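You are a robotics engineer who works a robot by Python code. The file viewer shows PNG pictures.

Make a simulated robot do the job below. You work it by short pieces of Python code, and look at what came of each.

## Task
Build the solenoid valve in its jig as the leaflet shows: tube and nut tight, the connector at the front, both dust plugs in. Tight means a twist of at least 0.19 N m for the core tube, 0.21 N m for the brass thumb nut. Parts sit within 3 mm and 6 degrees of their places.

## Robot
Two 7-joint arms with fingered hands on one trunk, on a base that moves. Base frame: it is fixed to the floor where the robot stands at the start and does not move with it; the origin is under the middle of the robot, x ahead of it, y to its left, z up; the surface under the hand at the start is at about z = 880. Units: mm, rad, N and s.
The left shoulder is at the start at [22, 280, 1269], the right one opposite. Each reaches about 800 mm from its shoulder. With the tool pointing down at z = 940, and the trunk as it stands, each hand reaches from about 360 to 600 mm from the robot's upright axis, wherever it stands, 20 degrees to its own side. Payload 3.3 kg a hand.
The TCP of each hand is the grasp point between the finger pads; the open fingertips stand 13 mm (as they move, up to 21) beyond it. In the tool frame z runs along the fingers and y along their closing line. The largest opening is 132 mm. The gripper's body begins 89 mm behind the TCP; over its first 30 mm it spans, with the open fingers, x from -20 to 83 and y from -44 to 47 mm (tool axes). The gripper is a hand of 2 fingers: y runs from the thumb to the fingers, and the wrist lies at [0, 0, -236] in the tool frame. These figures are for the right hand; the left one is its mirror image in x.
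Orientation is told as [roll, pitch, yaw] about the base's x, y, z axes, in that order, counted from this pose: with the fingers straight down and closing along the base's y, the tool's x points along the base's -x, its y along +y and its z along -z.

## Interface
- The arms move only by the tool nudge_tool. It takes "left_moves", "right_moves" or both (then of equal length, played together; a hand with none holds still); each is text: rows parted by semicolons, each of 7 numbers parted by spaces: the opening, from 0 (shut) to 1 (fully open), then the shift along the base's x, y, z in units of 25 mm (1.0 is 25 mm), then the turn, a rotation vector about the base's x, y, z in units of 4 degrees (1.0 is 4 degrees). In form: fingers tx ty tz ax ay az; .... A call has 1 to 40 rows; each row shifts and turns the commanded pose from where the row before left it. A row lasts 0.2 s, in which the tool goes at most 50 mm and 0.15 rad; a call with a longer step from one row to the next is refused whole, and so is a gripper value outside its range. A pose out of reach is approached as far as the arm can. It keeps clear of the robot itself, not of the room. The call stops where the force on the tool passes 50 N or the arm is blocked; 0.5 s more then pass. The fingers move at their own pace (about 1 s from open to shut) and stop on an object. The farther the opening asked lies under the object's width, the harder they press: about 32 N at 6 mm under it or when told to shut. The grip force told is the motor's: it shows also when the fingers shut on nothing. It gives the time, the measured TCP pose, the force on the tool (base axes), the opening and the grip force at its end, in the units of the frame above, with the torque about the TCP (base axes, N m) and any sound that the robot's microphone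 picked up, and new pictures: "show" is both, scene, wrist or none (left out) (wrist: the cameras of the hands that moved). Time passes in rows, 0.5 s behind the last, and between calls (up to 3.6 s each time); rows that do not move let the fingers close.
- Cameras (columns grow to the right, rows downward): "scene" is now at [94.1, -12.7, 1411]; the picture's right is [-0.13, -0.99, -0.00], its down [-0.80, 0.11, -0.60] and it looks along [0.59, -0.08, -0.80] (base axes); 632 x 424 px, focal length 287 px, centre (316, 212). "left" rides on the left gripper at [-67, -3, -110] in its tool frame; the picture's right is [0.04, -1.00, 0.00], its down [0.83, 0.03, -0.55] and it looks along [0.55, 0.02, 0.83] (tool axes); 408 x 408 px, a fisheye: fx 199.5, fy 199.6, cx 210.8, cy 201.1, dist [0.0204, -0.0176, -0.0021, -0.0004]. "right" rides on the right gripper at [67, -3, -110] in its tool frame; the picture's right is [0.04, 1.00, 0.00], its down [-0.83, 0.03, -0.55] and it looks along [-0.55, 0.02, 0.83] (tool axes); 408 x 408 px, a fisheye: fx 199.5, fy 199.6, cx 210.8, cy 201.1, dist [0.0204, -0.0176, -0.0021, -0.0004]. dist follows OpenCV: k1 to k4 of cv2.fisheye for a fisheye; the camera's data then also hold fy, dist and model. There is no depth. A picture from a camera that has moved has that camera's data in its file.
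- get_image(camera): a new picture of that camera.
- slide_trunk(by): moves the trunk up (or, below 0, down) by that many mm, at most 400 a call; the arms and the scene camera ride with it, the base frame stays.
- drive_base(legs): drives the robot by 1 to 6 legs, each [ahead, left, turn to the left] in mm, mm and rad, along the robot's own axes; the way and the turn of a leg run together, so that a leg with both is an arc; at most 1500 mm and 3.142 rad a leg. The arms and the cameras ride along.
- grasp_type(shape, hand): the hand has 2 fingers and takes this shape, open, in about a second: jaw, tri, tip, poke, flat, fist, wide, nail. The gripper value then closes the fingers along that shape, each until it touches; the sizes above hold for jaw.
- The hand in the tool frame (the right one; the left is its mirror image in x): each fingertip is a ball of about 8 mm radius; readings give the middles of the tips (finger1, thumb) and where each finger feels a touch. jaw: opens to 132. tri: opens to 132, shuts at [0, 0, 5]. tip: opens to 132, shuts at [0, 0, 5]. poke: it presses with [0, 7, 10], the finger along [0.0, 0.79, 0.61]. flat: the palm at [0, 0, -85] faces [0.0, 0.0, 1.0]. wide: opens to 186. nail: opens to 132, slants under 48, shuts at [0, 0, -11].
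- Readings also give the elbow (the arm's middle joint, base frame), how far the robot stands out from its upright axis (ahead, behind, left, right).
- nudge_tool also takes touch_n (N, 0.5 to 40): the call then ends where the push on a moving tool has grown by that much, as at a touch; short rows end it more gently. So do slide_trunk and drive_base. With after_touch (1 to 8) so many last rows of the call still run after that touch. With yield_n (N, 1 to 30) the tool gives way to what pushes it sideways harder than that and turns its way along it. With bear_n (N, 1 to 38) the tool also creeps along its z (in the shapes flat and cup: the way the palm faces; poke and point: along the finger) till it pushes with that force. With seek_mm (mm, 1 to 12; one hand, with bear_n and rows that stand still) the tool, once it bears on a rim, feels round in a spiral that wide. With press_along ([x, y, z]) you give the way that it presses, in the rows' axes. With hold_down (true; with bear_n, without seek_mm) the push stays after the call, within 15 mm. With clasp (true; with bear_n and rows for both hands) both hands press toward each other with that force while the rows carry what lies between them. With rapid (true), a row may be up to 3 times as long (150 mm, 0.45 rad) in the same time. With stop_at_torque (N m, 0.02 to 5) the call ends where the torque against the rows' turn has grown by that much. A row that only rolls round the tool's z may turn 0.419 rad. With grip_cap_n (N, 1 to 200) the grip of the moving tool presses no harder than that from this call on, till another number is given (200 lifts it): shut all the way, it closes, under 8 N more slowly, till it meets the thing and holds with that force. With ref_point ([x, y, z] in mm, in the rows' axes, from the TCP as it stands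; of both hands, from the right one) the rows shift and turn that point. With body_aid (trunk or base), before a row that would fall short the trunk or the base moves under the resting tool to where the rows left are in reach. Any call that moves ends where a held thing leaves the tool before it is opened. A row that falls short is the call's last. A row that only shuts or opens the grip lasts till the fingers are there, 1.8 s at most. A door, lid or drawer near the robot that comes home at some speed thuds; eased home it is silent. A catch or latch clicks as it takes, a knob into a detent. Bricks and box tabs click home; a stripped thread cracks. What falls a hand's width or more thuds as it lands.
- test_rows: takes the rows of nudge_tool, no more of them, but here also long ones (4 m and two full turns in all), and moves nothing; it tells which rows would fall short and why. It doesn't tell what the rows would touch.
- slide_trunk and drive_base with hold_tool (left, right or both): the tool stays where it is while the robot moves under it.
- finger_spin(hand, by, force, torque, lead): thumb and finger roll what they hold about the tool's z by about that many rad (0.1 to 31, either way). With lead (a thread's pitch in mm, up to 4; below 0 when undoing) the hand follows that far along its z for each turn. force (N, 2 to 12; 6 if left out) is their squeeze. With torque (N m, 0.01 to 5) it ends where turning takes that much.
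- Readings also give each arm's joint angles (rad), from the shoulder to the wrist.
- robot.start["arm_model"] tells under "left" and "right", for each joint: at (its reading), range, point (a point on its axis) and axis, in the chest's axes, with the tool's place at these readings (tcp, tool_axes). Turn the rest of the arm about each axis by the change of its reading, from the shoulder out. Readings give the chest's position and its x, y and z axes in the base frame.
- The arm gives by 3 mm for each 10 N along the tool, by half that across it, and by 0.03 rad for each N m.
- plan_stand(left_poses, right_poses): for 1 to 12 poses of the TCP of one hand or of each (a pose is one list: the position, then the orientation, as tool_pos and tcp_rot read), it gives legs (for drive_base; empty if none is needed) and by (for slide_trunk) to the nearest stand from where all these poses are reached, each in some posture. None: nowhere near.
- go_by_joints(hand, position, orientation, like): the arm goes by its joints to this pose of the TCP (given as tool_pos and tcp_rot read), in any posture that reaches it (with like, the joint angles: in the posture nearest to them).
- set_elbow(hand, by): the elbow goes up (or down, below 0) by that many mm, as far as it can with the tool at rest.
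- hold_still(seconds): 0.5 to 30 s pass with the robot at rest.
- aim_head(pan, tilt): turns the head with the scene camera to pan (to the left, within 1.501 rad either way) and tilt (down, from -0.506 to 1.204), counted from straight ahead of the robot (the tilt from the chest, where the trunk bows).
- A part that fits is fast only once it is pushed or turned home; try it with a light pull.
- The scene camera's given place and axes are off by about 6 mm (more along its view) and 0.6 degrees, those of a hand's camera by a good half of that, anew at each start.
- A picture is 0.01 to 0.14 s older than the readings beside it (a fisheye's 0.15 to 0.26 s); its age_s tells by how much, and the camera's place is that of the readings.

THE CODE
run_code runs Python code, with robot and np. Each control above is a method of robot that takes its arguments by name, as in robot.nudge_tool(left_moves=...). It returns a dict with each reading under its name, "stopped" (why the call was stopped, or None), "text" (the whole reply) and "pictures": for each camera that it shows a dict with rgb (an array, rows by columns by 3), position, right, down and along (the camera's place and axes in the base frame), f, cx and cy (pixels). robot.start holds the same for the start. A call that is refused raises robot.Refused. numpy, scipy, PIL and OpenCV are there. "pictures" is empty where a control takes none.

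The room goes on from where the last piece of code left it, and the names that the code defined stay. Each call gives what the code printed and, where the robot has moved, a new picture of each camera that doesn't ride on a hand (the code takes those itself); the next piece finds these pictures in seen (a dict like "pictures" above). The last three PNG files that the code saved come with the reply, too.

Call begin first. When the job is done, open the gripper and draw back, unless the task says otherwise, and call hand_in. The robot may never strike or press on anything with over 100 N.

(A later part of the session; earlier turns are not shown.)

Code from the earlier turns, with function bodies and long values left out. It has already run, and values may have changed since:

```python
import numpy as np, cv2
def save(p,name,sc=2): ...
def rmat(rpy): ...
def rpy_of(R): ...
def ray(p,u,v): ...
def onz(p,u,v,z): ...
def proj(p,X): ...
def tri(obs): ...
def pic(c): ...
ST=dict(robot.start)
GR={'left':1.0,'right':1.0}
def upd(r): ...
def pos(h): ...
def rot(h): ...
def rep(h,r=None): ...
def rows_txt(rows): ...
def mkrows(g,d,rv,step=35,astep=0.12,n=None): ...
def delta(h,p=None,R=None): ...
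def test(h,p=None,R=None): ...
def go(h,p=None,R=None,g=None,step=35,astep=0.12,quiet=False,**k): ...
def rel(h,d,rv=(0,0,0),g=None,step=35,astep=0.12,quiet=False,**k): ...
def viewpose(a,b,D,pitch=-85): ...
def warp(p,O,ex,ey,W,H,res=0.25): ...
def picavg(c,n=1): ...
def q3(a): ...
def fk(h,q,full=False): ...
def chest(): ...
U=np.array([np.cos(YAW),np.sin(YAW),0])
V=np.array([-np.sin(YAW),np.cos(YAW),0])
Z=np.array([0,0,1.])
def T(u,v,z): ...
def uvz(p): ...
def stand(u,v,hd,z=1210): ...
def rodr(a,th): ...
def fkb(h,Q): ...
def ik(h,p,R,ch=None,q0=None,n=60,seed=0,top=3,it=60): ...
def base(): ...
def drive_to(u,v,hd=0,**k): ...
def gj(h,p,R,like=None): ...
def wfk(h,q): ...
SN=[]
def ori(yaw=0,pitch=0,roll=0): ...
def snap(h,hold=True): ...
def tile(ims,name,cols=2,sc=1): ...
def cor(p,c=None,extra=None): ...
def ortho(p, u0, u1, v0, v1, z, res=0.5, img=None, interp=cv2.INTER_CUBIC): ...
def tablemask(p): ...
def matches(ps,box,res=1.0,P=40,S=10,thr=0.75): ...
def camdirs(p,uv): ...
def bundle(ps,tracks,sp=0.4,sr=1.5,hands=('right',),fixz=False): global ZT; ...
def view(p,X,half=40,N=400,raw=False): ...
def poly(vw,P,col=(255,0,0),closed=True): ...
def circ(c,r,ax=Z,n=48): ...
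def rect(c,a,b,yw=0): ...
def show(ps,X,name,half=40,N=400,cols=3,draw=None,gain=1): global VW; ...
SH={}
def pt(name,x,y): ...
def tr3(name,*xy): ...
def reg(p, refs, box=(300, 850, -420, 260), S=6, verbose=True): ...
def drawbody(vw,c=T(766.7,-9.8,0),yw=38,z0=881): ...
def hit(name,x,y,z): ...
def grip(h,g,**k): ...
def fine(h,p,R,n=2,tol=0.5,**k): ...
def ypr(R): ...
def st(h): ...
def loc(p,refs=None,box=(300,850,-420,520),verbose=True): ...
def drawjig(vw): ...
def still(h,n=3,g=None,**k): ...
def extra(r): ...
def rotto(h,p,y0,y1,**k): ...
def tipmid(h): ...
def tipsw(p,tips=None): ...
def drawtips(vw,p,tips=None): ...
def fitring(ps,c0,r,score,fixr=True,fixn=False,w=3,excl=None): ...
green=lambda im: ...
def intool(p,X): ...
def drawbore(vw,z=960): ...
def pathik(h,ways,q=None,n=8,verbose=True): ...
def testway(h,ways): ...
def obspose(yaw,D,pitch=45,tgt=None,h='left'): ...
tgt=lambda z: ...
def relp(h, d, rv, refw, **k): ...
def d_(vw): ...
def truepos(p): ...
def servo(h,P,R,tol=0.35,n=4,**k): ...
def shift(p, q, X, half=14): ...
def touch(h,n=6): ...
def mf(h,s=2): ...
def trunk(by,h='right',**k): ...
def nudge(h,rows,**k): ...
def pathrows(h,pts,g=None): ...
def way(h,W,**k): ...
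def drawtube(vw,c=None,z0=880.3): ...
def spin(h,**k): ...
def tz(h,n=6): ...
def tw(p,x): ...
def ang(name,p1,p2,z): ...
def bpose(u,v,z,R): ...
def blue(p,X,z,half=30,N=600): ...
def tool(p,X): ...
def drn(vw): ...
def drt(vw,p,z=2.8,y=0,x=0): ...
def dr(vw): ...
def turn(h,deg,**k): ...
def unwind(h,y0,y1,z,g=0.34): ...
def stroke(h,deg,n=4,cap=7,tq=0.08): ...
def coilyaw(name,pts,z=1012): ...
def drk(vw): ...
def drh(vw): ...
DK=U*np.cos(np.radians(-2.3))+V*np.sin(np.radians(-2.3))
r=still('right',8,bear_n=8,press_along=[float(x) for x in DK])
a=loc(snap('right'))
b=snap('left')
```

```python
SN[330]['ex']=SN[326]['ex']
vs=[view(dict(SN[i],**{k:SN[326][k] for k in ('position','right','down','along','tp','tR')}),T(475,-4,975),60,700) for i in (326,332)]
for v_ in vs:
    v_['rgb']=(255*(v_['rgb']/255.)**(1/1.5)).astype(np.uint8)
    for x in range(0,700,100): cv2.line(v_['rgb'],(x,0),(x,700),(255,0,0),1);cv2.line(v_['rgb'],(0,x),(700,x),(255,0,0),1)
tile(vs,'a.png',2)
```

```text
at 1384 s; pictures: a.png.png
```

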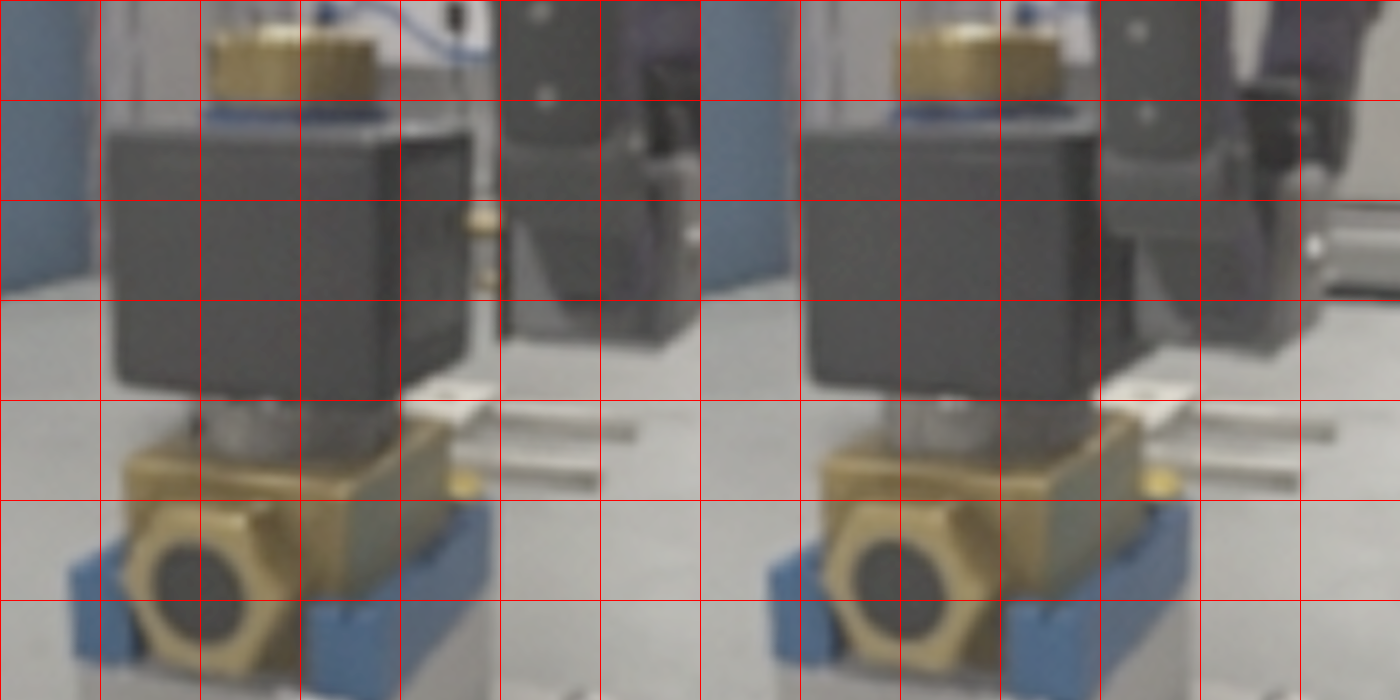

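```python
def side(ids,X=T(475,-4,975),half=60,ref=326,name='a.png',gain=1.5):
    vs=[]
    for i in ids:
        SN[i]['ex']=SN[ref]['ex']
        v_=view(dict(SN[i],**{k:SN[ref][k] for k in ('position','right','down','along','tp','tR')}),X,half,700)
        v_['rgb']=(255*(v_['rgb']/255.)**(1/gain)).astype(np.uint8)
        for x in range(0,700,100):
            for y in range(0,700,100): cv2.drawMarker(v_['rgb'],(x,y),(255,0,0),0,10)
        vs.append(v_)
    tile(vs,name,2)
r=still('right',10,bear_n=12,press_along=[float(x) for x in DK]);st('right');extra(r);mf('right',1)
b=snap('left');side([332,b['id']])
```

```text
right t 1385.9 uvz [444.7  -5.3 998.7] ypr [-2.3  0.2  0.1] F [-10.5  -0.4   6.7] T [-31. -32.   0.] w 25.0 gf 32.0 
   | left_mean force: [-0.17, -0.06, 0.03]
   | right_mean force: [-9.04, 1.67, 5.16]
   | right_touch: [[-0.3, 15.6, 4.4], [0.8, -13.0, 5.1]]
mean F [-10.93, -1.2, 6.92]
at 1387 s; pictures: scene, a.png.png
```

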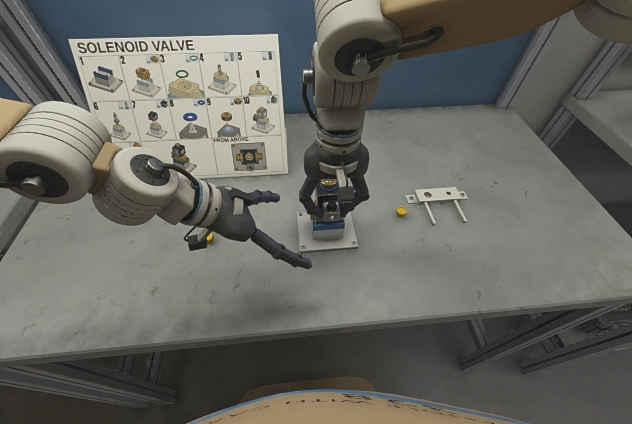

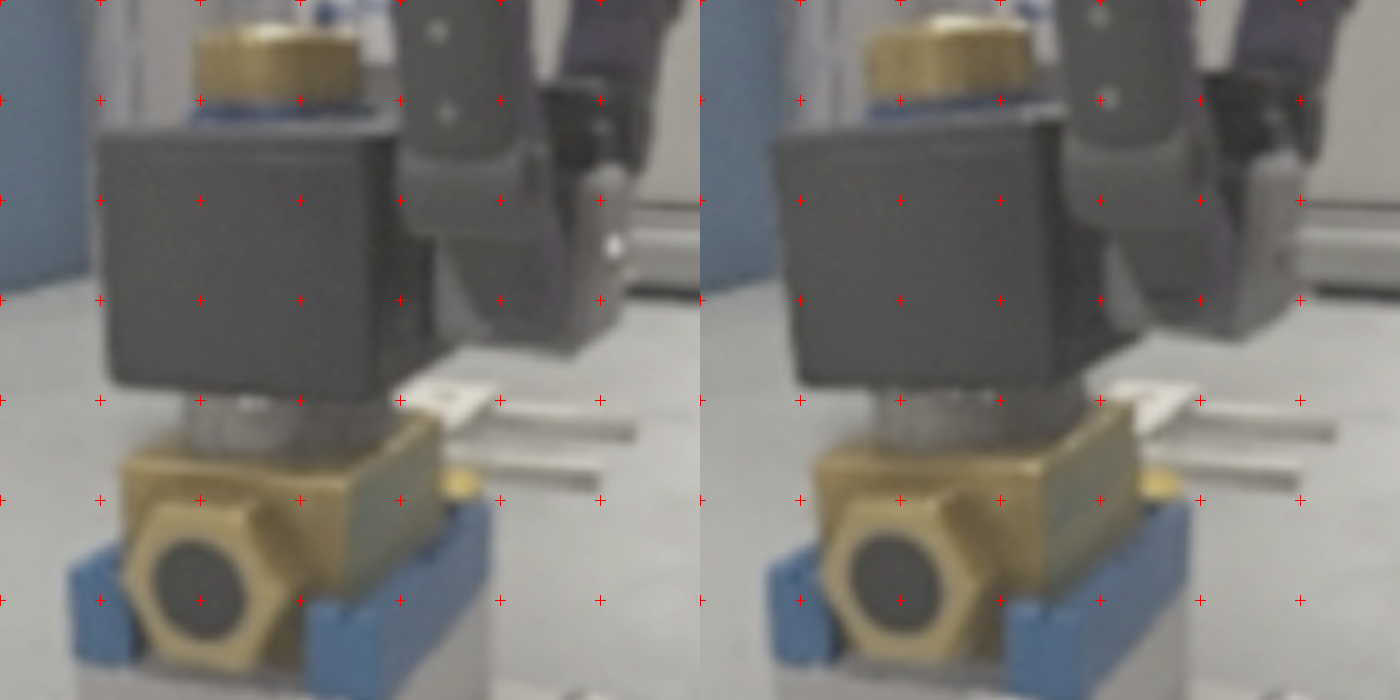

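```python
for i in range(4):
    rel('right',-2.2*DK,step=0.6,quiet=True);st('right');f_=mf('right',0.6)
    if f_[0]>-1.0: break
b=snap('left');side([326,b['id']])
a=loc(snap('right'));show([a,b],T(455,-4,992),'b.png',half=25,N=700,gain=1.9)
```

```text
right t 1388.4 uvz [443.8  -5.3 997.1] ypr [-2.3  0.2  0.2] F [-8.  -2.2  6.1] T [ -3. -22. -50.] w 25.0 gf 31.8 
mean F [-7.23, -1.2, 5.13]
right t 1390.3 uvz [443.2  -4.  996.9] ypr [-2.4  0.1  0. ] F [-5.3 -1.3  3.3] T [-59. -42. -30.] w 25.0 gf 32.1 
mean F [-5.55, -1.83, 2.86]
right t 1392.0 uvz [440.6  -4.4 996.4] ypr [-2.4  0.1  0. ] F [-3.7 -1.2  0.2] T [-38. -13. -10.] w 25.0 gf 32.0 
mean F [-3.18, -0.78, 0.76]
right t 1393.4 uvz [441.1  -4.1 997. ] ypr [-2.4 -0.1  0.1] F [-2.5  1.1  0.1] T [ 17. -47.  40.] w 24.7 gf 31.5 
mean F [-2.29, 0.1, 0.68]
loc 335 22 read [441.1  -4.1 997. ] true-read [0.3 0.7 0.4] ex [ 0.6  0.4 -0.2 -0.3  1.3 -0.8]
at 1395 s; pictures: scene, a.png.png, b.png.png
```

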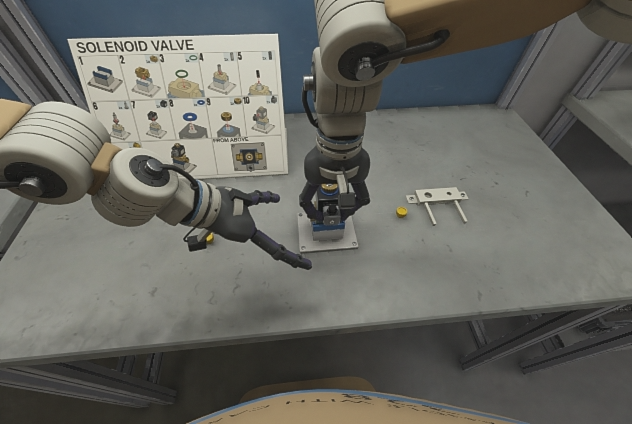

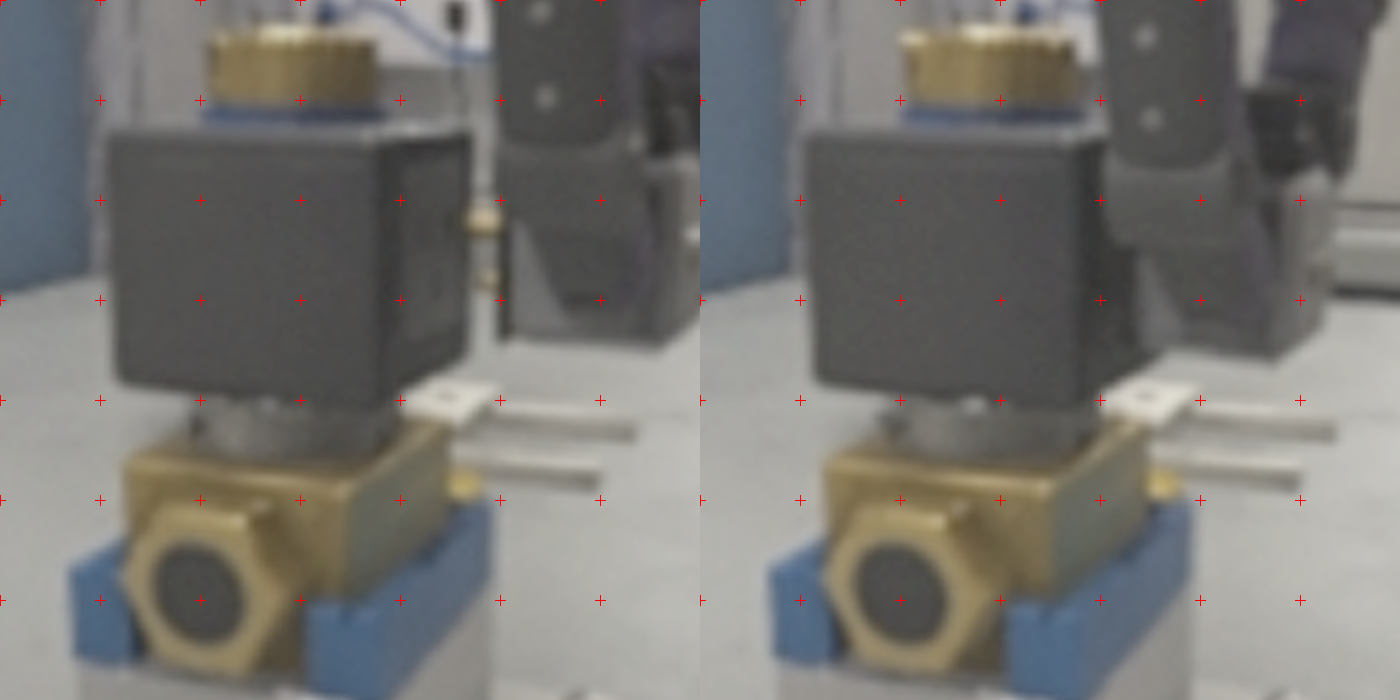

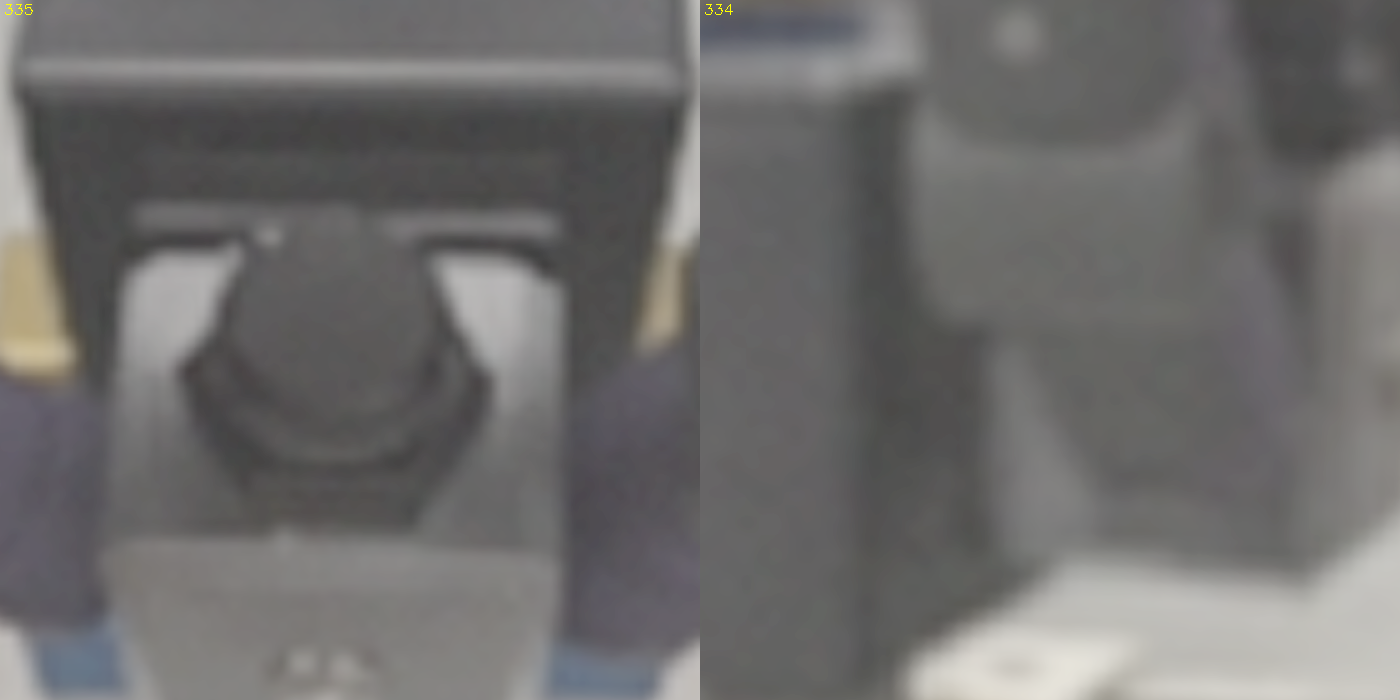

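```python
for (pp,rr) in ((20,-45),(20,-55),(15,-50)):
    Rb=ori(0,pp,rr);print(pp,rr,uvz(Rb[:,2]*100),'cam',uvz(T(530,-3,998)+Rb@np.array([-83,0,-110])))
    W=[(T(440,130,1040),ori(90,40)),(T(520,110,1080),ori(40,25,-25)),(T(540,40,1050),Rb),(T(535,-3,998),Rb),(T(515,-3,998),Rb)]
    testway('left',W);pathik('left',W)
```

```text
20 -45 [-24.2 -70.7 -66.4] cam [ 634.6   74.8 1042.7]
every row is in reach
left fingertips at the last pose, as now bent (base frame): [[484.0, -122.0, 947.0], [482.0, -234.0, 1046.0]]
  worst (0, 0.47) q [1.8, 0.63, -1.8, 1.89, -0.73, 0.31, -0.16] elbow [ 326.3  498.5 1300. ]
  worst (0, 0.63) q [1.95, 0.32, -1.94, 1.36, -0.77, 0.65, -1.0] elbow [ 348.8  414.2 1345. ]
  worst (0, 0.39) q [1.72, -0.01, -2.1, 0.7, -0.48, 1.16, -1.58] elbow [ 369.2  320.6 1278. ]
  worst (0, 0.24) q [1.58, -0.16, -2.21, 0.51, -0.25, 1.16, -1.43] elbow [ 362.6  279.1 1234. ]
  worst (0, 0.26) q [1.62, -0.06, -2.07, 0.76, -0.43, 0.99, -1.56] elbow [ 368.5  304.5 1250. ]
20 -55 [-19.6 -81.9 -53.9] cam [ 629.6   87.1 1028.9]
every row is in reach
left fingertips at the last pose, as now bent (base frame): [[478.0, -131.0, 940.0], [489.0, -226.0, 1054.0]]
  worst (0, 0.47) q [1.8, 0.63, -1.8, 1.89, -0.73, 0.31, -0.16] elbow [ 326.3  498.5 1300. ]
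  worst (0, 0.63) q [1.95, 0.32, -1.94, 1.36, -0.77, 0.65, -1.0] elbow [ 348.8  414.2 1345. ]
  worst (0, 0.55) q [1.64, 0.15, -1.92, 0.88, -0.45, 1.01, -1.62] elbow [ 371.2  365.9 1258. ]
  worst (0, 0.4) q [1.51, -0.01, -1.96, 0.69, -0.38, 1.0, -1.63] elbow [ 368.5  319.3 1221. ]
  worst (0, 0.41) q [1.52, 0.09, -1.88, 0.9, -0.45, 0.85, -1.66] elbow [ 370.   345.3 1224. ]
15 -50 [-16.6 -76.6 -62.1] cam [ 628.5   81.3 1044.8]
every row is in reach
left fingertips at the last pose, as now bent (base frame): [[485.0, -128.0, 941.0], [481.0, -228.0, 1052.0]]
  worst (0, 0.47) q [1.8, 0.63, -1.8, 1.89, -0.73, 0.31, -0.16] elbow [ 326.3  498.5 1300. ]
  worst (0, 0.63) q [1.95, 0.32, -1.94, 1.36, -0.77, 0.65, -1.0] elbow [ 348.8  414.2 1345. ]
  worst (0, 0.54) q [1.7, 0.14, -1.95, 0.93, -0.51, 0.94, -1.68] elbow [ 370.6  361.4 1276. ]
  worst (0, 0.39) q [1.57, -0.02, -1.97, 0.76, -0.47, 0.91, -1.71] elbow [ 369.5  316.5 1238. ]
  worst (0, 0.4) q [1.57, 0.07, -1.88, 0.95, -0.54, 0.77, -1.73] elbow [ 371.6  340.6 1240. ]
at 1395 s; pictures: scene
```

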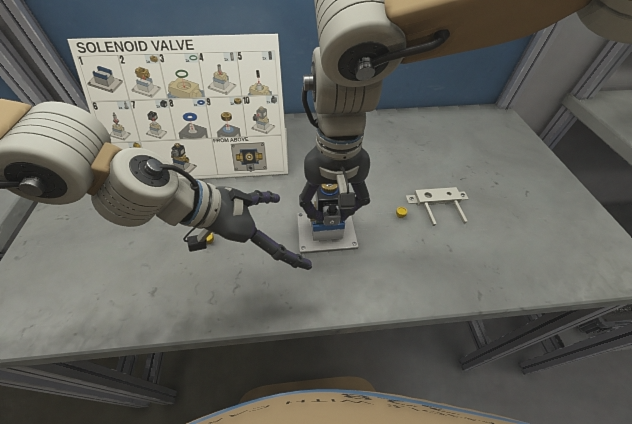

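```python
Rb=ori(0,18,-52)
go('left',T(440,130,1040),ori(90,40),quiet=True,step=20)
grip('left',0,grip_cap_n=30)
way('left',[(T(515,110,1080),ori(40,22,-25)),(T(540,40,1050),Rb),(T(536,-2,998),Rb)],step=18,astep=0.08)
st('right');print(ST['left_fingertips'],[uvz(x) for x in tipsw(snap('left'))])
b=loc(SN[-1]);a=snap('right')
show([b],T(505,-4,995),'a.png',half=70,N=700,gain=1.5)
```

```text
left w 0.1 gf 30.2 tips [[-0.1, 4.1, 4.7], [-0.2, -6.5, 4.0]] F [1.0, -0.4, 0.1] None
left t 1408.7 uvz [534.4  -2.1 998.6] ypr [  0.2  17.9 -52. ] F [-1.3 -0.   0.1] T [ 13.  -6. -10.] w 0.1 gf 29.5 
right t 1408.7 uvz [440.9  -4.2 997.1] ypr [-2.4 -0.1  0.1] F [0.1 0.1 1.4] T [-44.   6. -10.] w 24.7 gf 32.3 
[[-0.1, 4.1, 4.7], [-0.2, -6.0, 4.2]] [array([532.8,  -3.1, 992.9]), array([ 535.5,   -9. , 1000.8])]
loc 336 27 read [534.6  -2.  998.8] true-read [-0.9  0.1 -0.1] ex [-0.6  0.4  0.6 -1.6  1.6 -0. ]
at 1410 s; pictures: scene, a.png.png
```

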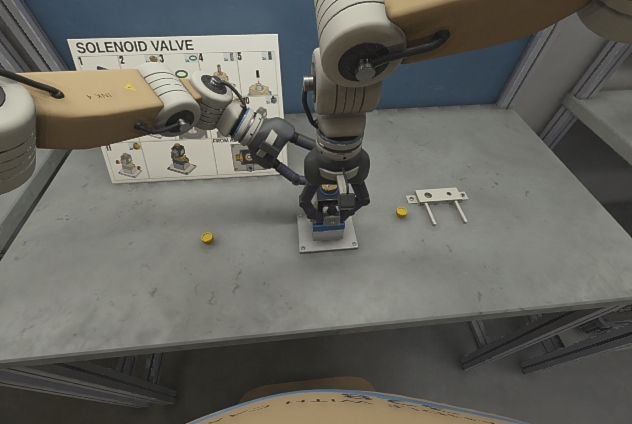

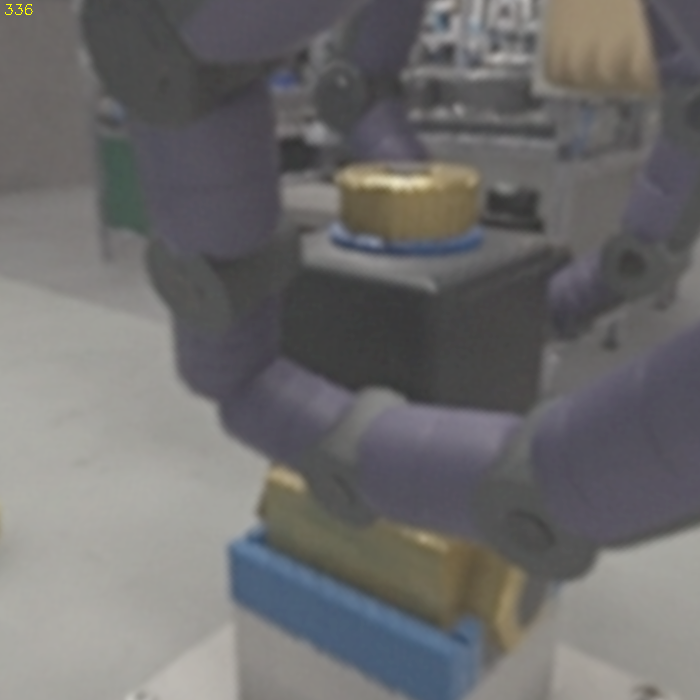

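```python
Rb=ori(-17,3,-52)
testway('left',[(T(536,1,994),Rb),(T(514,1,994),Rb)])
go('left',T(534,1,994),Rb,quiet=True,astep=0.06,touch_n=3);st('left')
rel('left',-22*DK,step=1.2,touch_n=2,quiet=True);st('left');mf('left',1);print(uvz(ST['right_mean force']),ST['left_touch'])
b=loc(snap('left'));print([uvz(x) for x in tipsw(b)])
show([b],T(505,-4,995),'a.png',half=70,N=700,gain=1.5)
```

```text
every row is in reach
left fingertips at the last pose, as now bent (base frame): [[483.0, -171.0, 988.0], [480.0, -176.0, 996.0]]
left t 1412.3 uvz [533.3  -0.3 995. ] ypr [-17.1   3.  -51.9] F [0.6 0.5 0. ] T [ 10. -28.  40.] w 0.1 gf 30.3 
!! stopped in row 13 (left hand): the force on the tool changed by as much as was asked; the commanded pose now lies on the row's line, as far along as the tool got
left t 1415.4 uvz [520.3   1.1 995.1] ypr [-17.    3.2 -52.1] F [0.6 0.1 0.2] T [-19.  -7.  20.] w 0.1 gf 29.7 stopped in row 13 (left hand): the force on the tool changed by as much as was asked; the commanded pose now lies on the row's line, as far along as the tool got
mean F [0.92, 0.13, -0.11]
[-1.3  0.3  0.9] [[0.2, 9.0, 5.6], [1.2, -12.3, 3.9]]
loc 338 20 read [520.3   1.1 995. ] true-read [-0.6  0.6 -0.3] ex [-0.5  0.5  0.3 -1.4  0.  -0.4]
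[array([519.1,   0.7, 988.6]), array([517.9,  -5. , 996.9])]
at 1417 s; pictures: scene, a.png.png
```

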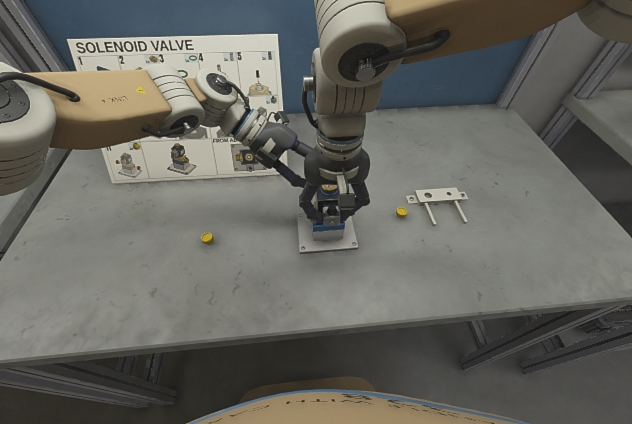

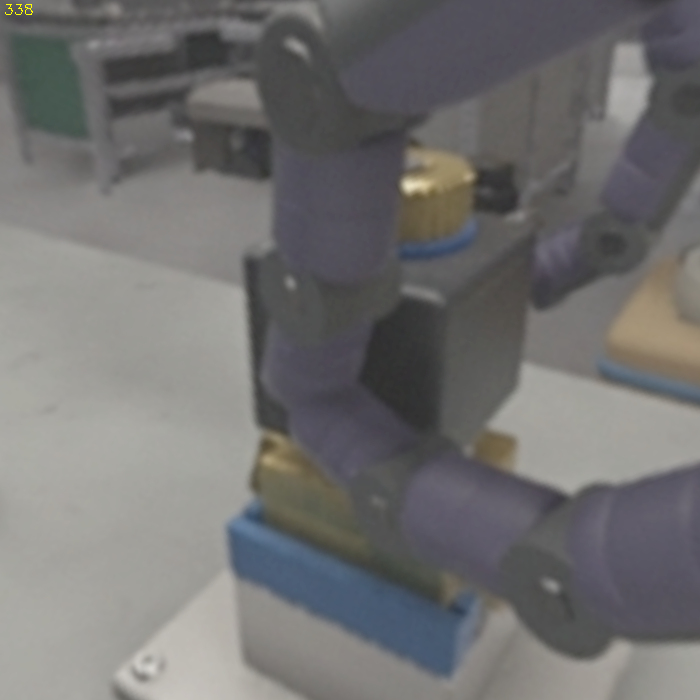

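```python
def both(dl,dr,n=2,**k):
    rl=[[GR['left'],*(np.array(dl)/25/n),0,0,0]]*n+[[GR['left'],0,0,0,0,0,0]]*3
    rr=[[GR['right'],*(np.array(dr)/25/n),0,0,0]]*n+[[GR['right'],0,0,0,0,0,0]]*3
    r=robot.nudge_tool(left_moves=rows_txt(rl),right_moves=rows_txt(rr),**k);upd(r)
    print('R',uvz(pos('right')),uvz(ST['right_mean force']),'L',uvz(pos('left')),uvz(ST['left_mean force']),'gap',round(float((pos('left')-pos('right'))@DK),1),r['stopped'] or '',[l for l in r['text'].split('\n') if 'sound' in l.lower() or 'click' in l.lower()])
    return r
```

```text
at 1417 s; pictures: none, as the robot has not moved
```

```python
a0=snap('right')
for i in range(9):
    r=both(-0.8*DK,1.2*DK)
    if r['stopped'] or -uvz(ST['right_mean force'])[0]>19: break
a=loc(snap('right'));b=snap('left')
show([loc(a0),a],T(455,-4,992),'b.png',half=30,N=700,gain=1.9)
side([338,b['id']],T(490,-4,985),70,338)
```

```text
R [441.1  -4.2 997.1] [-4.2 -0.2  1.4] L [519.9   1.2 995. ] [ 2.9 -0.9 -0.5] gap 78.5  []
R [441.4  -4.1 997.5] [-6.4  0.   0.2] L [519.9   1.1 994.9] [ 5.2 -0.1  0.4] gap 78.2  []
R [442.   -4.3 996.3] [-6.4 -0.4  1.4] L [519.9   1.  994.9] [5.2 0.1 0.4] gap 77.6  []
R [444.1  -5.2 997.4] [-6.1 -0.1  0.5] L [519.4   1.2 994.6] [ 8.2 -0.3  0.4] gap 74.9  []
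R [444.3  -5.3 997.3] [-8.2 -0.7  1.9] L [519.3   1.2 994.7] [ 9.9 -0.8  0.2] gap 74.7  []
R [444.7  -5.5 997.5] [-10.   0.   3.] L [519.3   1.2 994.7] [10.8 -0.6 -0.3] gap 74.2  []
R [444.6  -6.2 998. ] [-12.9   0.4   3. ] L [519.1   1.1 994.7] [13.1 -1.6  0.1] gap 74.2  []
R [444.9  -5.7 998. ] [-17.7  -0.9   3.8] L [519.    1.  994.9] [17.  -2.1  0. ] gap 73.8  []
R [445.3  -4.8 997.3] [-20.9   0.3   5.8] L [518.9   1.1 995. ] [19.9 -3.   0.5] gap 73.3  []
loc 340 55 read [445.3  -4.8 997.3] true-read [0.3 0.6 1.8] ex [ 0.6  1.1 -1.3 -0.5  0.2  0.7]
loc 339 51 read [440.9  -4.3 997.1] true-read [0.2 0.8 0.5] ex [ 0.7  0.4 -0.3 -0.4  0.8 -1.1]
at 1428 s; pictures: scene, b.png.png, a.png.png
```

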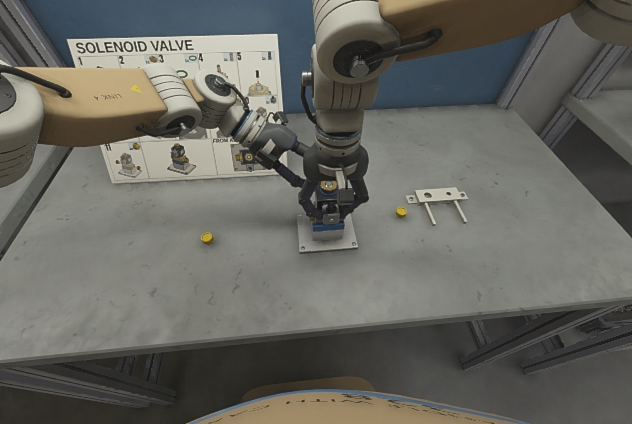

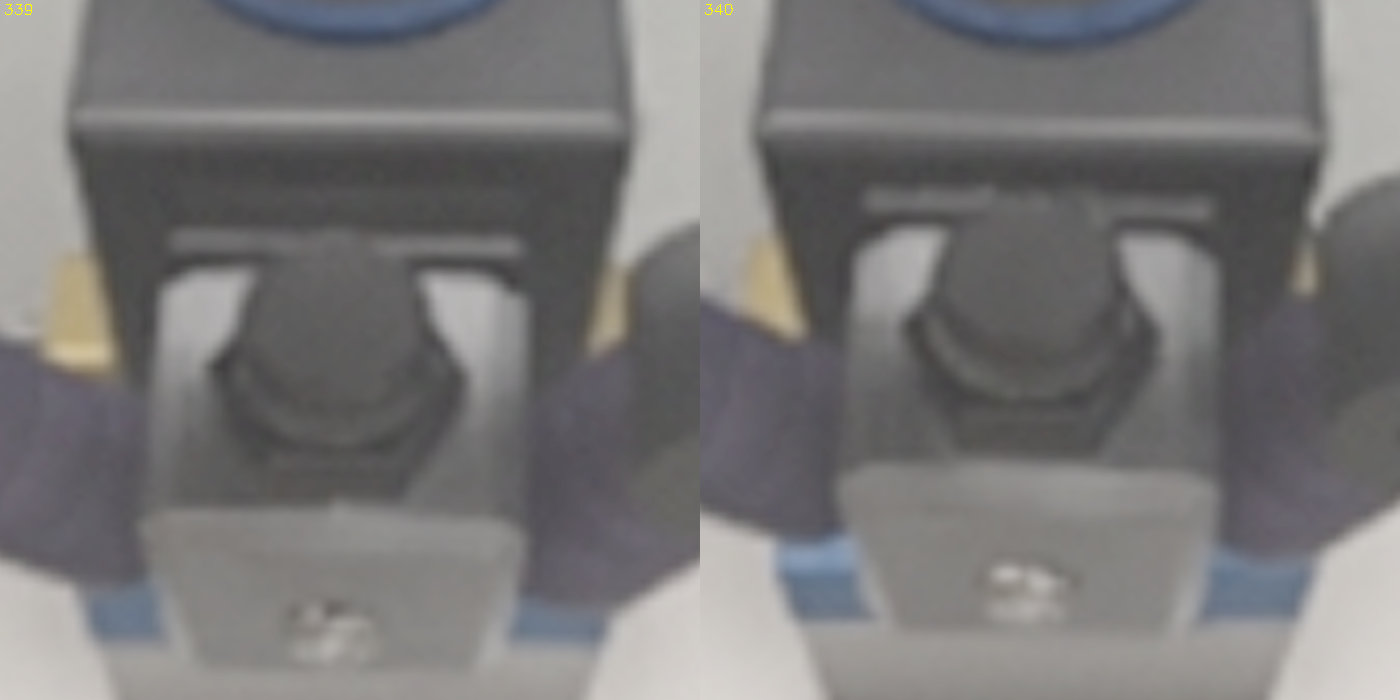

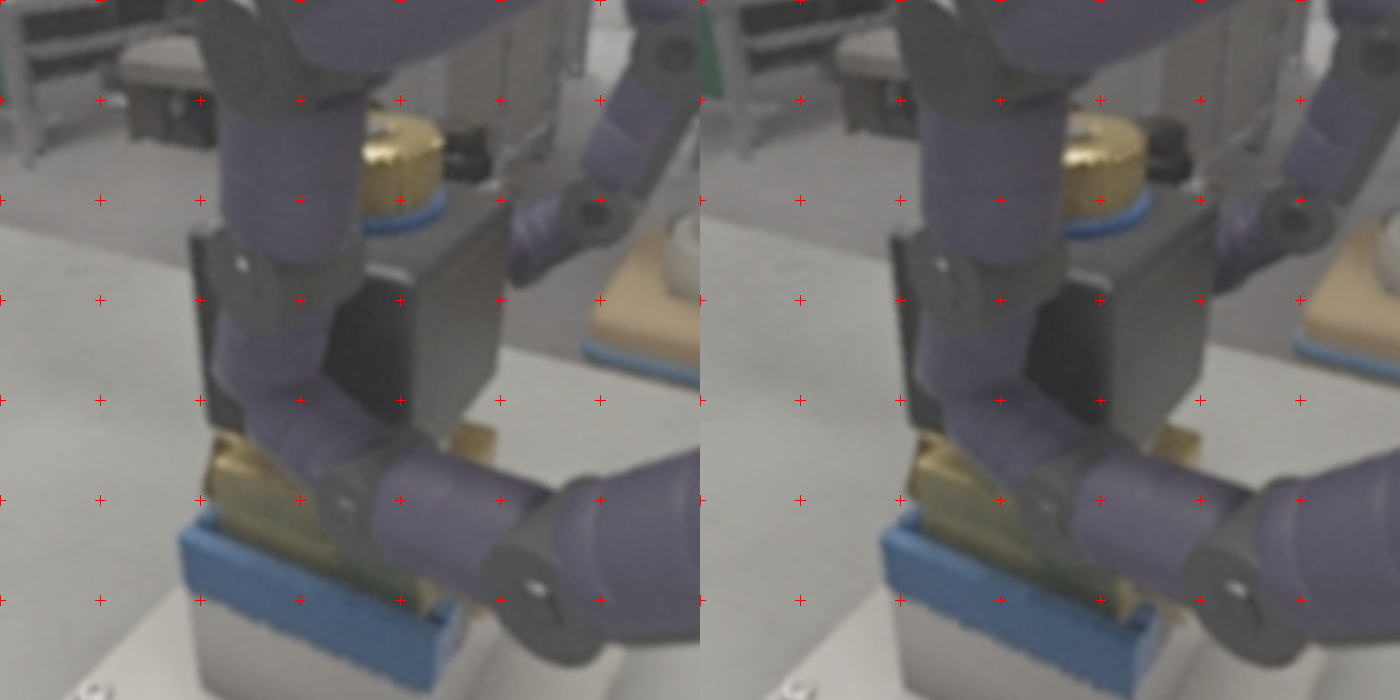

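```python
for i in range(8):
    fr=-uvz(ST['right_mean force'])[0];fl=uvz(ST['left_mean force'])[0]
    if fr<3 and fl<3: break
    r=both((1.2 if fl>2.5 else 0)*DK,-(1.2 if fr>2.5 else 0)*DK-0.2*Z)
grip('right',0.42);still('right',2);st('right')
rel('left',15*DK,step=3,quiet=True);st('left')
a=loc(snap('right'))
rel('right',-10*DK+70*Z,step=12,quiet=True);st('right')
c=loc(snap('right'))
show([a,c],T(460,-4,992),'b.png',half=50,N=700,gain=1.7)
```

```text
R [445.1  -4.8 997.5] [-17.5   0.    3.7] L [519.    1.  994.9] [15.  -2.6 -0.1] gap 73.6  []
R [445.   -4.7 997.4] [-14.6  -0.    5.4] L [519.1   1.  994.9] [11.7 -1.2  0.1] gap 73.8  []
R [444.8  -4.7 997.4] [-11.3   0.2   4.7] L [519.1   1.  994.8] [ 9.9 -0.7  0. ] gap 74.1  []
R [444.1  -3.4 997.6] [-8.  -0.4  4.5] L [519.3   1.  994.7] [ 6.5 -0.5  0.3] gap 74.9  []
R [444.   -3.4 997.6] [-5.3 -0.8  4.2] L [519.3   0.8 994.6] [3.5 0.4 0.3] gap 75.1  []
R [443.8  -3.5 997.5] [-2.7  0.9  3.3] L [519.6   0.9 994.2] [ 1.  -0.1  0.1] gap 75.6  []
right w 55.8 gf 0.0 tips [[-0.5, 36.4, 5.5], [0.6, -36.3, 4.3]] F [0.3, -0.4, -0.2] None
right t 1437.0 uvz [443.8  -3.5 997.5] ypr [-2.3  0.1  0.2] F [ 1.1 -0.4  0.3] T [-47. -17.   0.] w 55.9 gf 0.1 
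left t 1438.5 uvz [536.1  -0.1 993.7] ypr [-17.1   3.1 -52. ] F [0.4 0.6 0.6] T [  4. -41. -10.] w 0.1 gf 29.8 
loc 342 49 read [443.8  -3.7 997.5] true-read [ 0.1 -0.2 -0.3] ex [-0.  -0.   0.3  0.1 -1.4 -0.1]
right t 1440.5 uvz [ 432.7   -4.6 1065.6] ypr [-2.3  0.1  0.2] F [ 0.7 -0.1 -0.3] T [ -3.   9. -10.] w 55.9 gf 0.0 
loc 343 37 read [ 433.    -4.7 1065.4] true-read [ 0.3 -0.8 -0.7] ex [-0.6 -0.2  0.7 -0.5 -1.6 -0.5]
at 1441 s; pictures: scene, b.png.png
```

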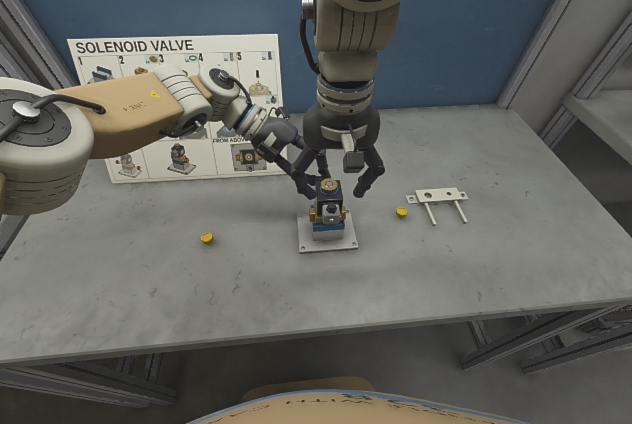

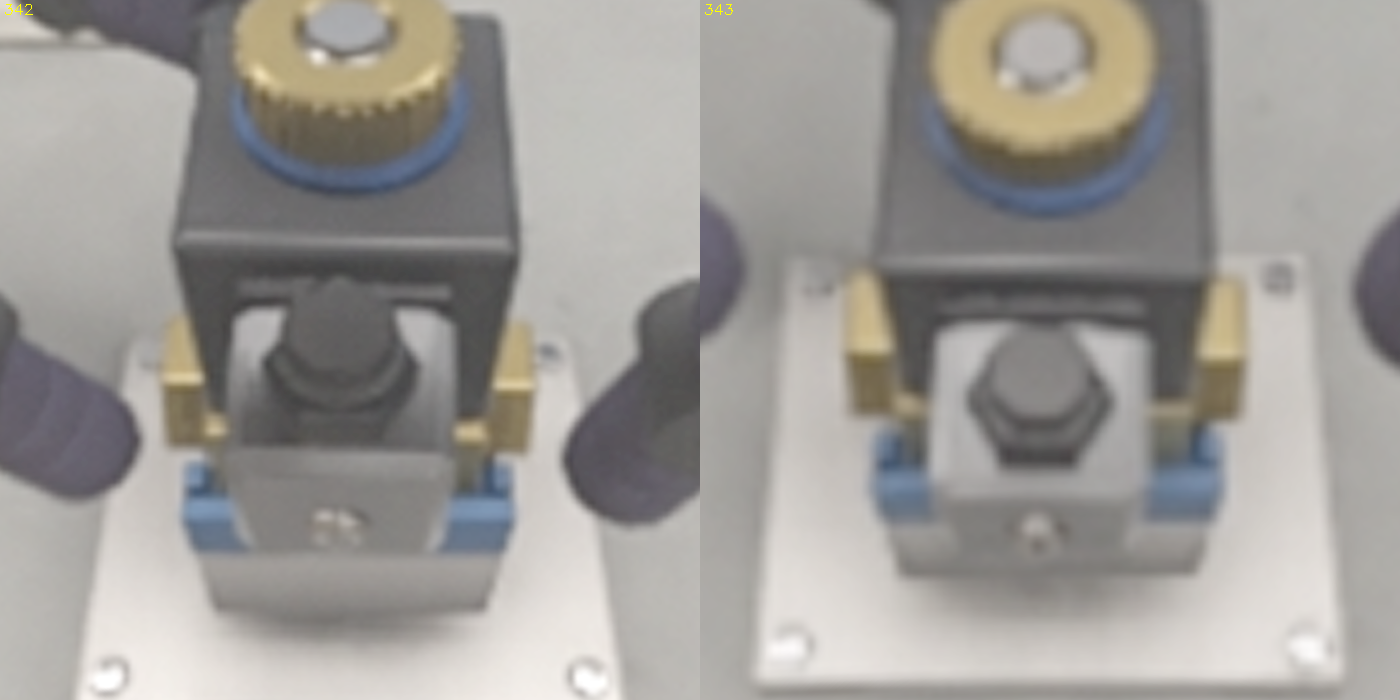

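```python
way('left',[(T(545,35,1045),ori(-5,10,-50)),(T(520,115,1080),ori(40,22,-25)),(T(450,140,1040),ori(90,40))],step=20,astep=0.1)
grip('left',0.8)
go('left',T(462,85,975),ori(90,45),quiet=True,step=20);st('left');b=loc(snap('left'))
go('left',T(484,62,945),ori(90,45),quiet=True,step=15,touch_n=3);st('left');b2=loc(snap('left'))
grip('right',0.8)
way('right',[(T(440,-120,1070),ori(30,0)),(T(470,-130,1030),ori(90,-25)),(T(462,-95,975),ori(90,-45))],step=25)
a=loc(snap('right'))
go('right',T(484,-72,945),ori(90,-45),quiet=True,step=15,touch_n=3);st('right');a2=loc(snap('right'))
show([b,a],T(465,-4,985),'a.png',half=60,N=700,gain=1.5)
VW1=[view(b2,T(484,30,943),25,600),view(a2,T(484,-39,943),25,600),view(b,T(484,30,943),25,600),view(a,T(484,-39,943),25,600)]
tile(VW1,'b.png',2);SH['b.png']=(VW1,2,600)
```

```text
left t 1448.1 uvz [ 449.7  140.5 1041.3] ypr [90.  40.   0.3] F [0.1 0.3 0.2] T [-22. -29.   0.] w 0.1 gf 29.7 
left w 102.3 gf 0.2 tips [[0.2, 61.0, 5.4], [-0.4, -61.6, 4.4]] F [-0.1, 1.2, 0.9] None
left t 1451.0 uvz [463.2  83.  974.3] ypr [90.2 44.9  0.3] F [-0.4  1.   0.2] T [ 6. 44. 30.] w 102.3 gf 0.1 
loc 344 13 read [463.1  83.1 974.5] true-read [-0.9 -0.1 -1.8] ex [-0.8 -1.5  0.5  1.6 -1.3 -0.5]
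left t 1453.8 uvz [481.5  61.  944.4] ypr [89.7 45.  -0.1] F [ 0.8 -1.2 -0.1] T [  3.  -9. -10.] w 102.3 gf 0.0 
loc 345 11 read [481.6  61.1 944.4] true-read [-1.6  0.7 -0.4] ex [-1.2 -0.5 -0.5 -0.2 -3.   1. ]
right w 105.0 gf 0.1 tips [[0.0, 61.2, 5.3], [0.3, -60.9, 4.7]] F [0.4, -0.2, 0.0] None
right t 1461.6 uvz [463.3 -95.7 975.3] ypr [ 90.  -44.9   0.3] F [ 0.8  0.5 -0.9] T [35. -9. 10.] w 104.9 gf 0.0 
loc 346 29 read [463.4 -95.7 975.3] true-read [-0.2  1.5  0.1] ex [ 0.1  0.1  1.5 -1.8  0.3  0.5]
right t 1464.8 uvz [483.  -71.5 945.2] ypr [ 89.9 -45.4  -0.4] F [ 0.1 -0.6 -0.5] T [ -3.   9. -30.] w 104.9 gf 0.1 
loc 347 23 read [482.9 -71.5 945.1] true-read [ 1.  -0.5  0.3] ex [-0.9  0.2 -0.6  0.1 -1.  -1.2]
at 1465 s; pictures: scene, a.png.png, b.png.png
```

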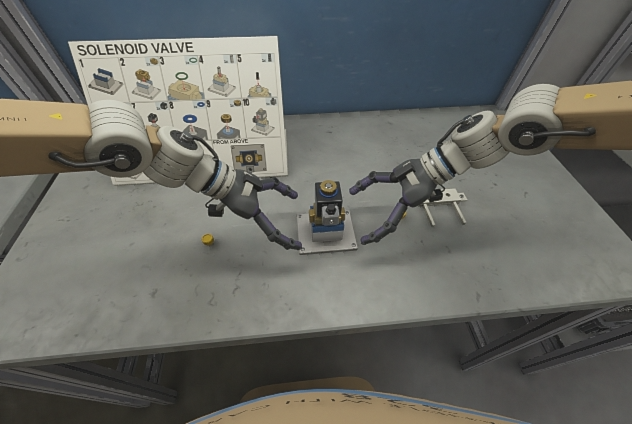

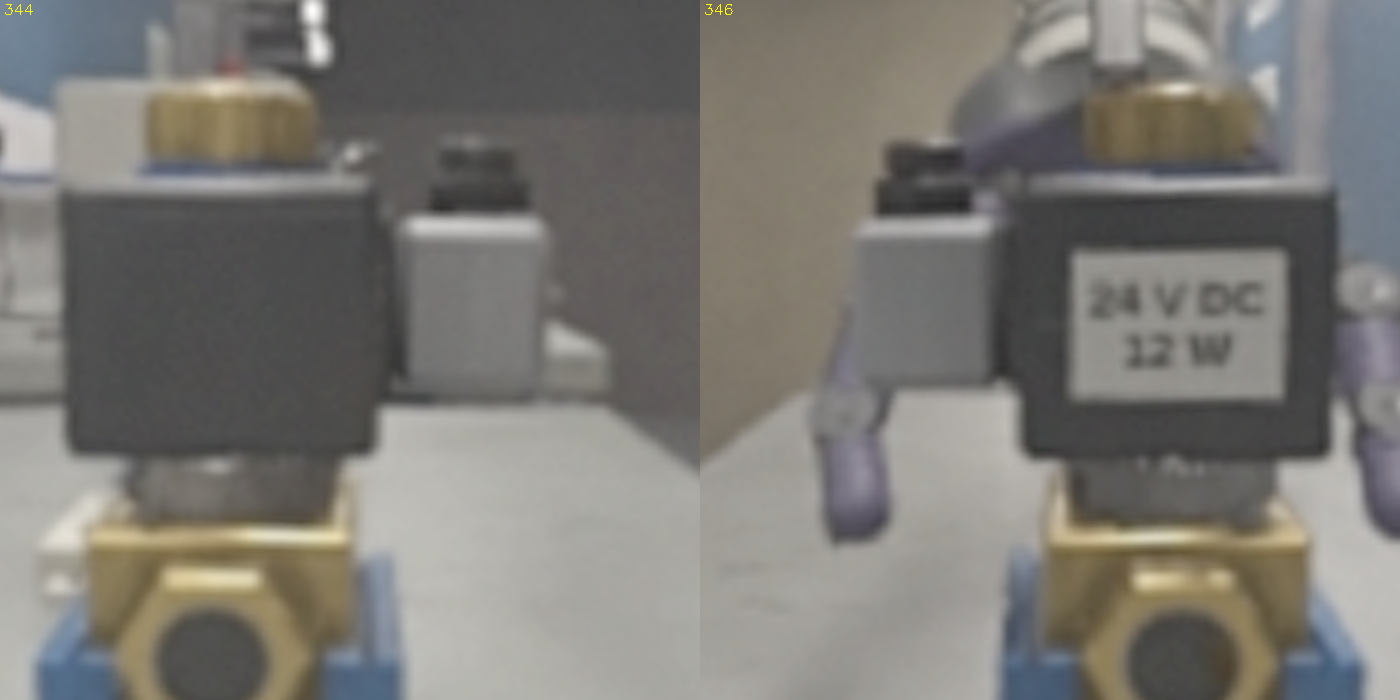

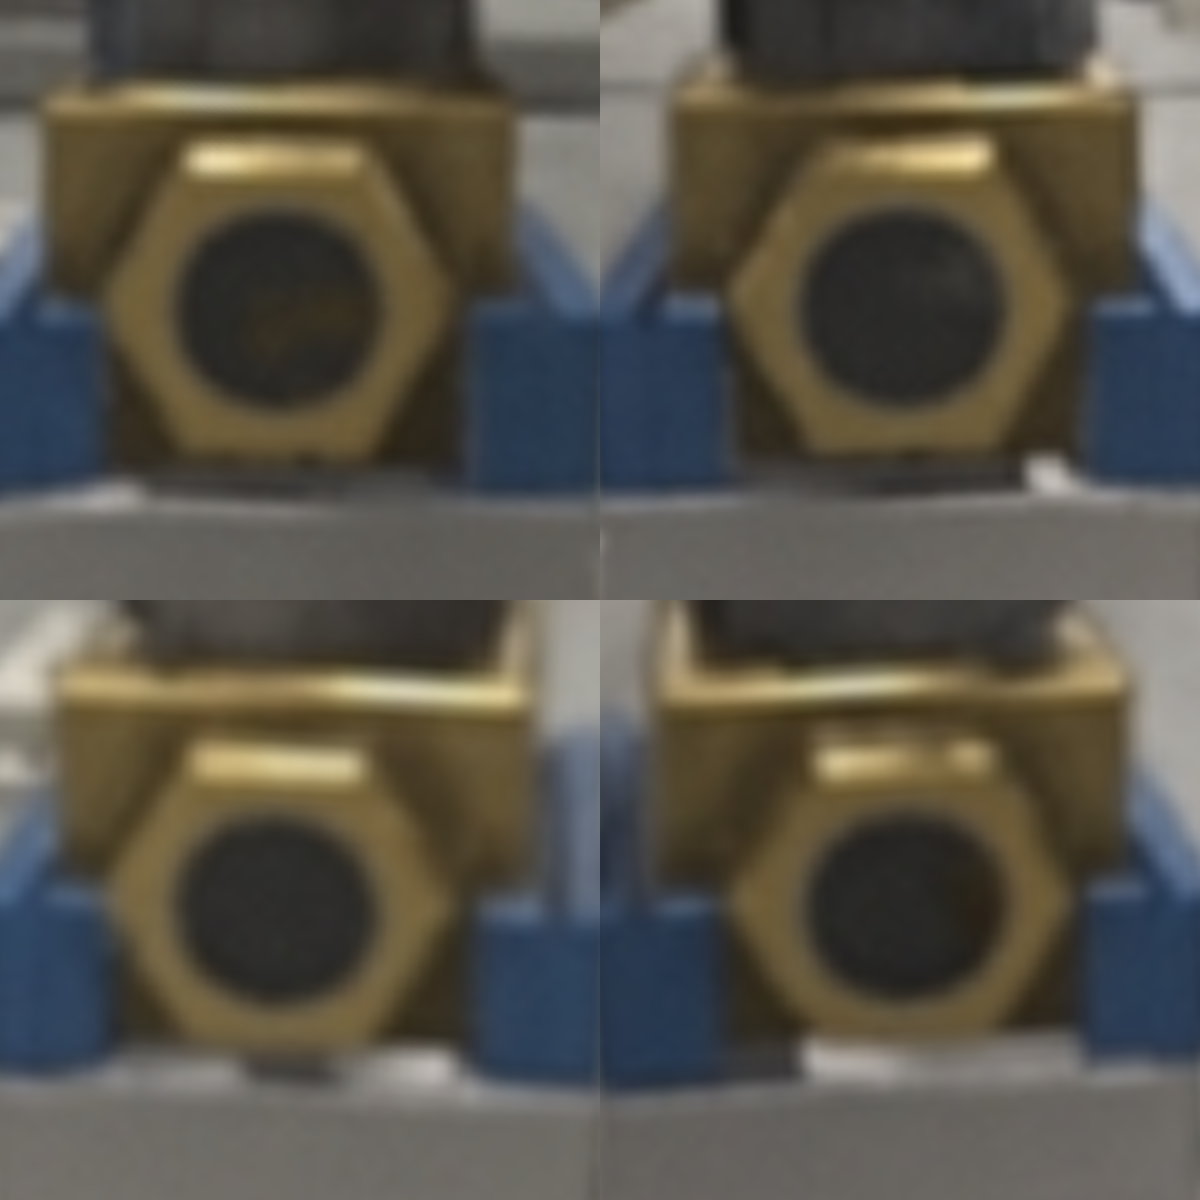

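```python
PL=tr3('b.png',(280,308),(277,908));PR=tr3('b.png',(902,308),(905,905))
def onv(name,x,y,v):
    vw,a_,b_=pt(name,x,y);d=vw['along']+vw['right']*(a_-vw['cx'])/vw['f']+vw['down']*(b_-vw['cy'])/vw['f'];return uvz(vw['position']+d*((v-vw['position']@V)/(d@V)))
print(onv('b.png',280,308,30),onv('b.png',277,908,30),onv('b.png',902,308,-39),onv('b.png',905,905,-39))
way('right',[(T(484,-110,990),ori(90,-45)),(T(484,-170,1010),ori(130,0))],step=20)
way('left',[(T(484,110,990),ori(90,45)),(T(484,230,1010),ori(50,0))],step=20)
WR=[(T(500,-170,960),ori(180,45)),(T(510,-170,895),ori(180,45))];testway('right',WR);pathik('right',WR)
WL=[(T(475,241,960),ori(0,-45)),(T(485,241,895),ori(0,-45))];testway('left',WL);pathik('left',WL)
a=loc(snap('right'));b=loc(snap('left'))
VW1=[view(b,T(485,241,890),25,600),view(a,T(510,-170,890),25,600)];tile(VW1,'a.png',2);SH['a.png']=(VW1,2,600)
```

```text
[485.7  31.3 942.7] err [-0.7 -0.6  0.7  0.6]
[484.3 -38.9 942.4] err [ 1.6 -1.2 -1.6  1.2]
[485.7  30.  942.3] [485.9  30.  942.2] [484.2 -39.  942.3] [484.4 -39.  942.5]
right t 1468.7 uvz [ 485.8 -169.6 1011.9] ypr [130.3   0.2   0. ] F [-0.2 -0.2 -0.3] T [ 0.  0. 10.] w 104.9 gf 0.0 
left t 1472.6 uvz [ 485.5  231.4 1009.8] ypr [50.4  0.5 -0.4] F [-0.3 -0.2  0. ] T [12. 26. 60.] w 102.3 gf 0.1 
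every row is in reach
right fingertips at the last pose, as now bent (base frame): [[407.0, -389.0, 890.0], [447.0, -274.0, 891.0]]
  worst (0, 0.28) q [1.79, 0.53, -2.18, 2.24, -1.1, -0.94, -1.51] elbow [ 336.5 -339.1 1297. ]
  worst (0, 0.3) q [1.39, 0.7, -1.94, 2.05, -0.78, -1.09, -2.13] elbow [ 308.8 -380.8 1202. ]
every row is in reach
left fingertips at the last pose, as now bent (base frame): [[561.0, 123.0, 890.0], [519.0, 8.0, 891.0]]
  worst (0, 0.21) q [1.92, 0.0, -2.35, 2.26, -1.26, -0.83, -0.83] elbow [ 360.5  327.1 1335. ]
  worst (0, 0.2) q [1.61, 0.15, -2.26, 2.05, -1.25, -1.02, -1.13] elbow [ 371.1  369.  1248. ]
loc 348 55 read [ 485.7 -169.7 1011.7] true-read [-0.2  0.3  0.1] ex [-0.1  0.4  0.1  0.6  0.5  0.2]
loc 349 113 read [ 485.3  231.6 1010.2] true-read [-0.   0.6 -0.9] ex [-0.3 -0.8  0.5  0.3 -0.7 -0.2]
at 1474 s; pictures: scene, a.png.png
```

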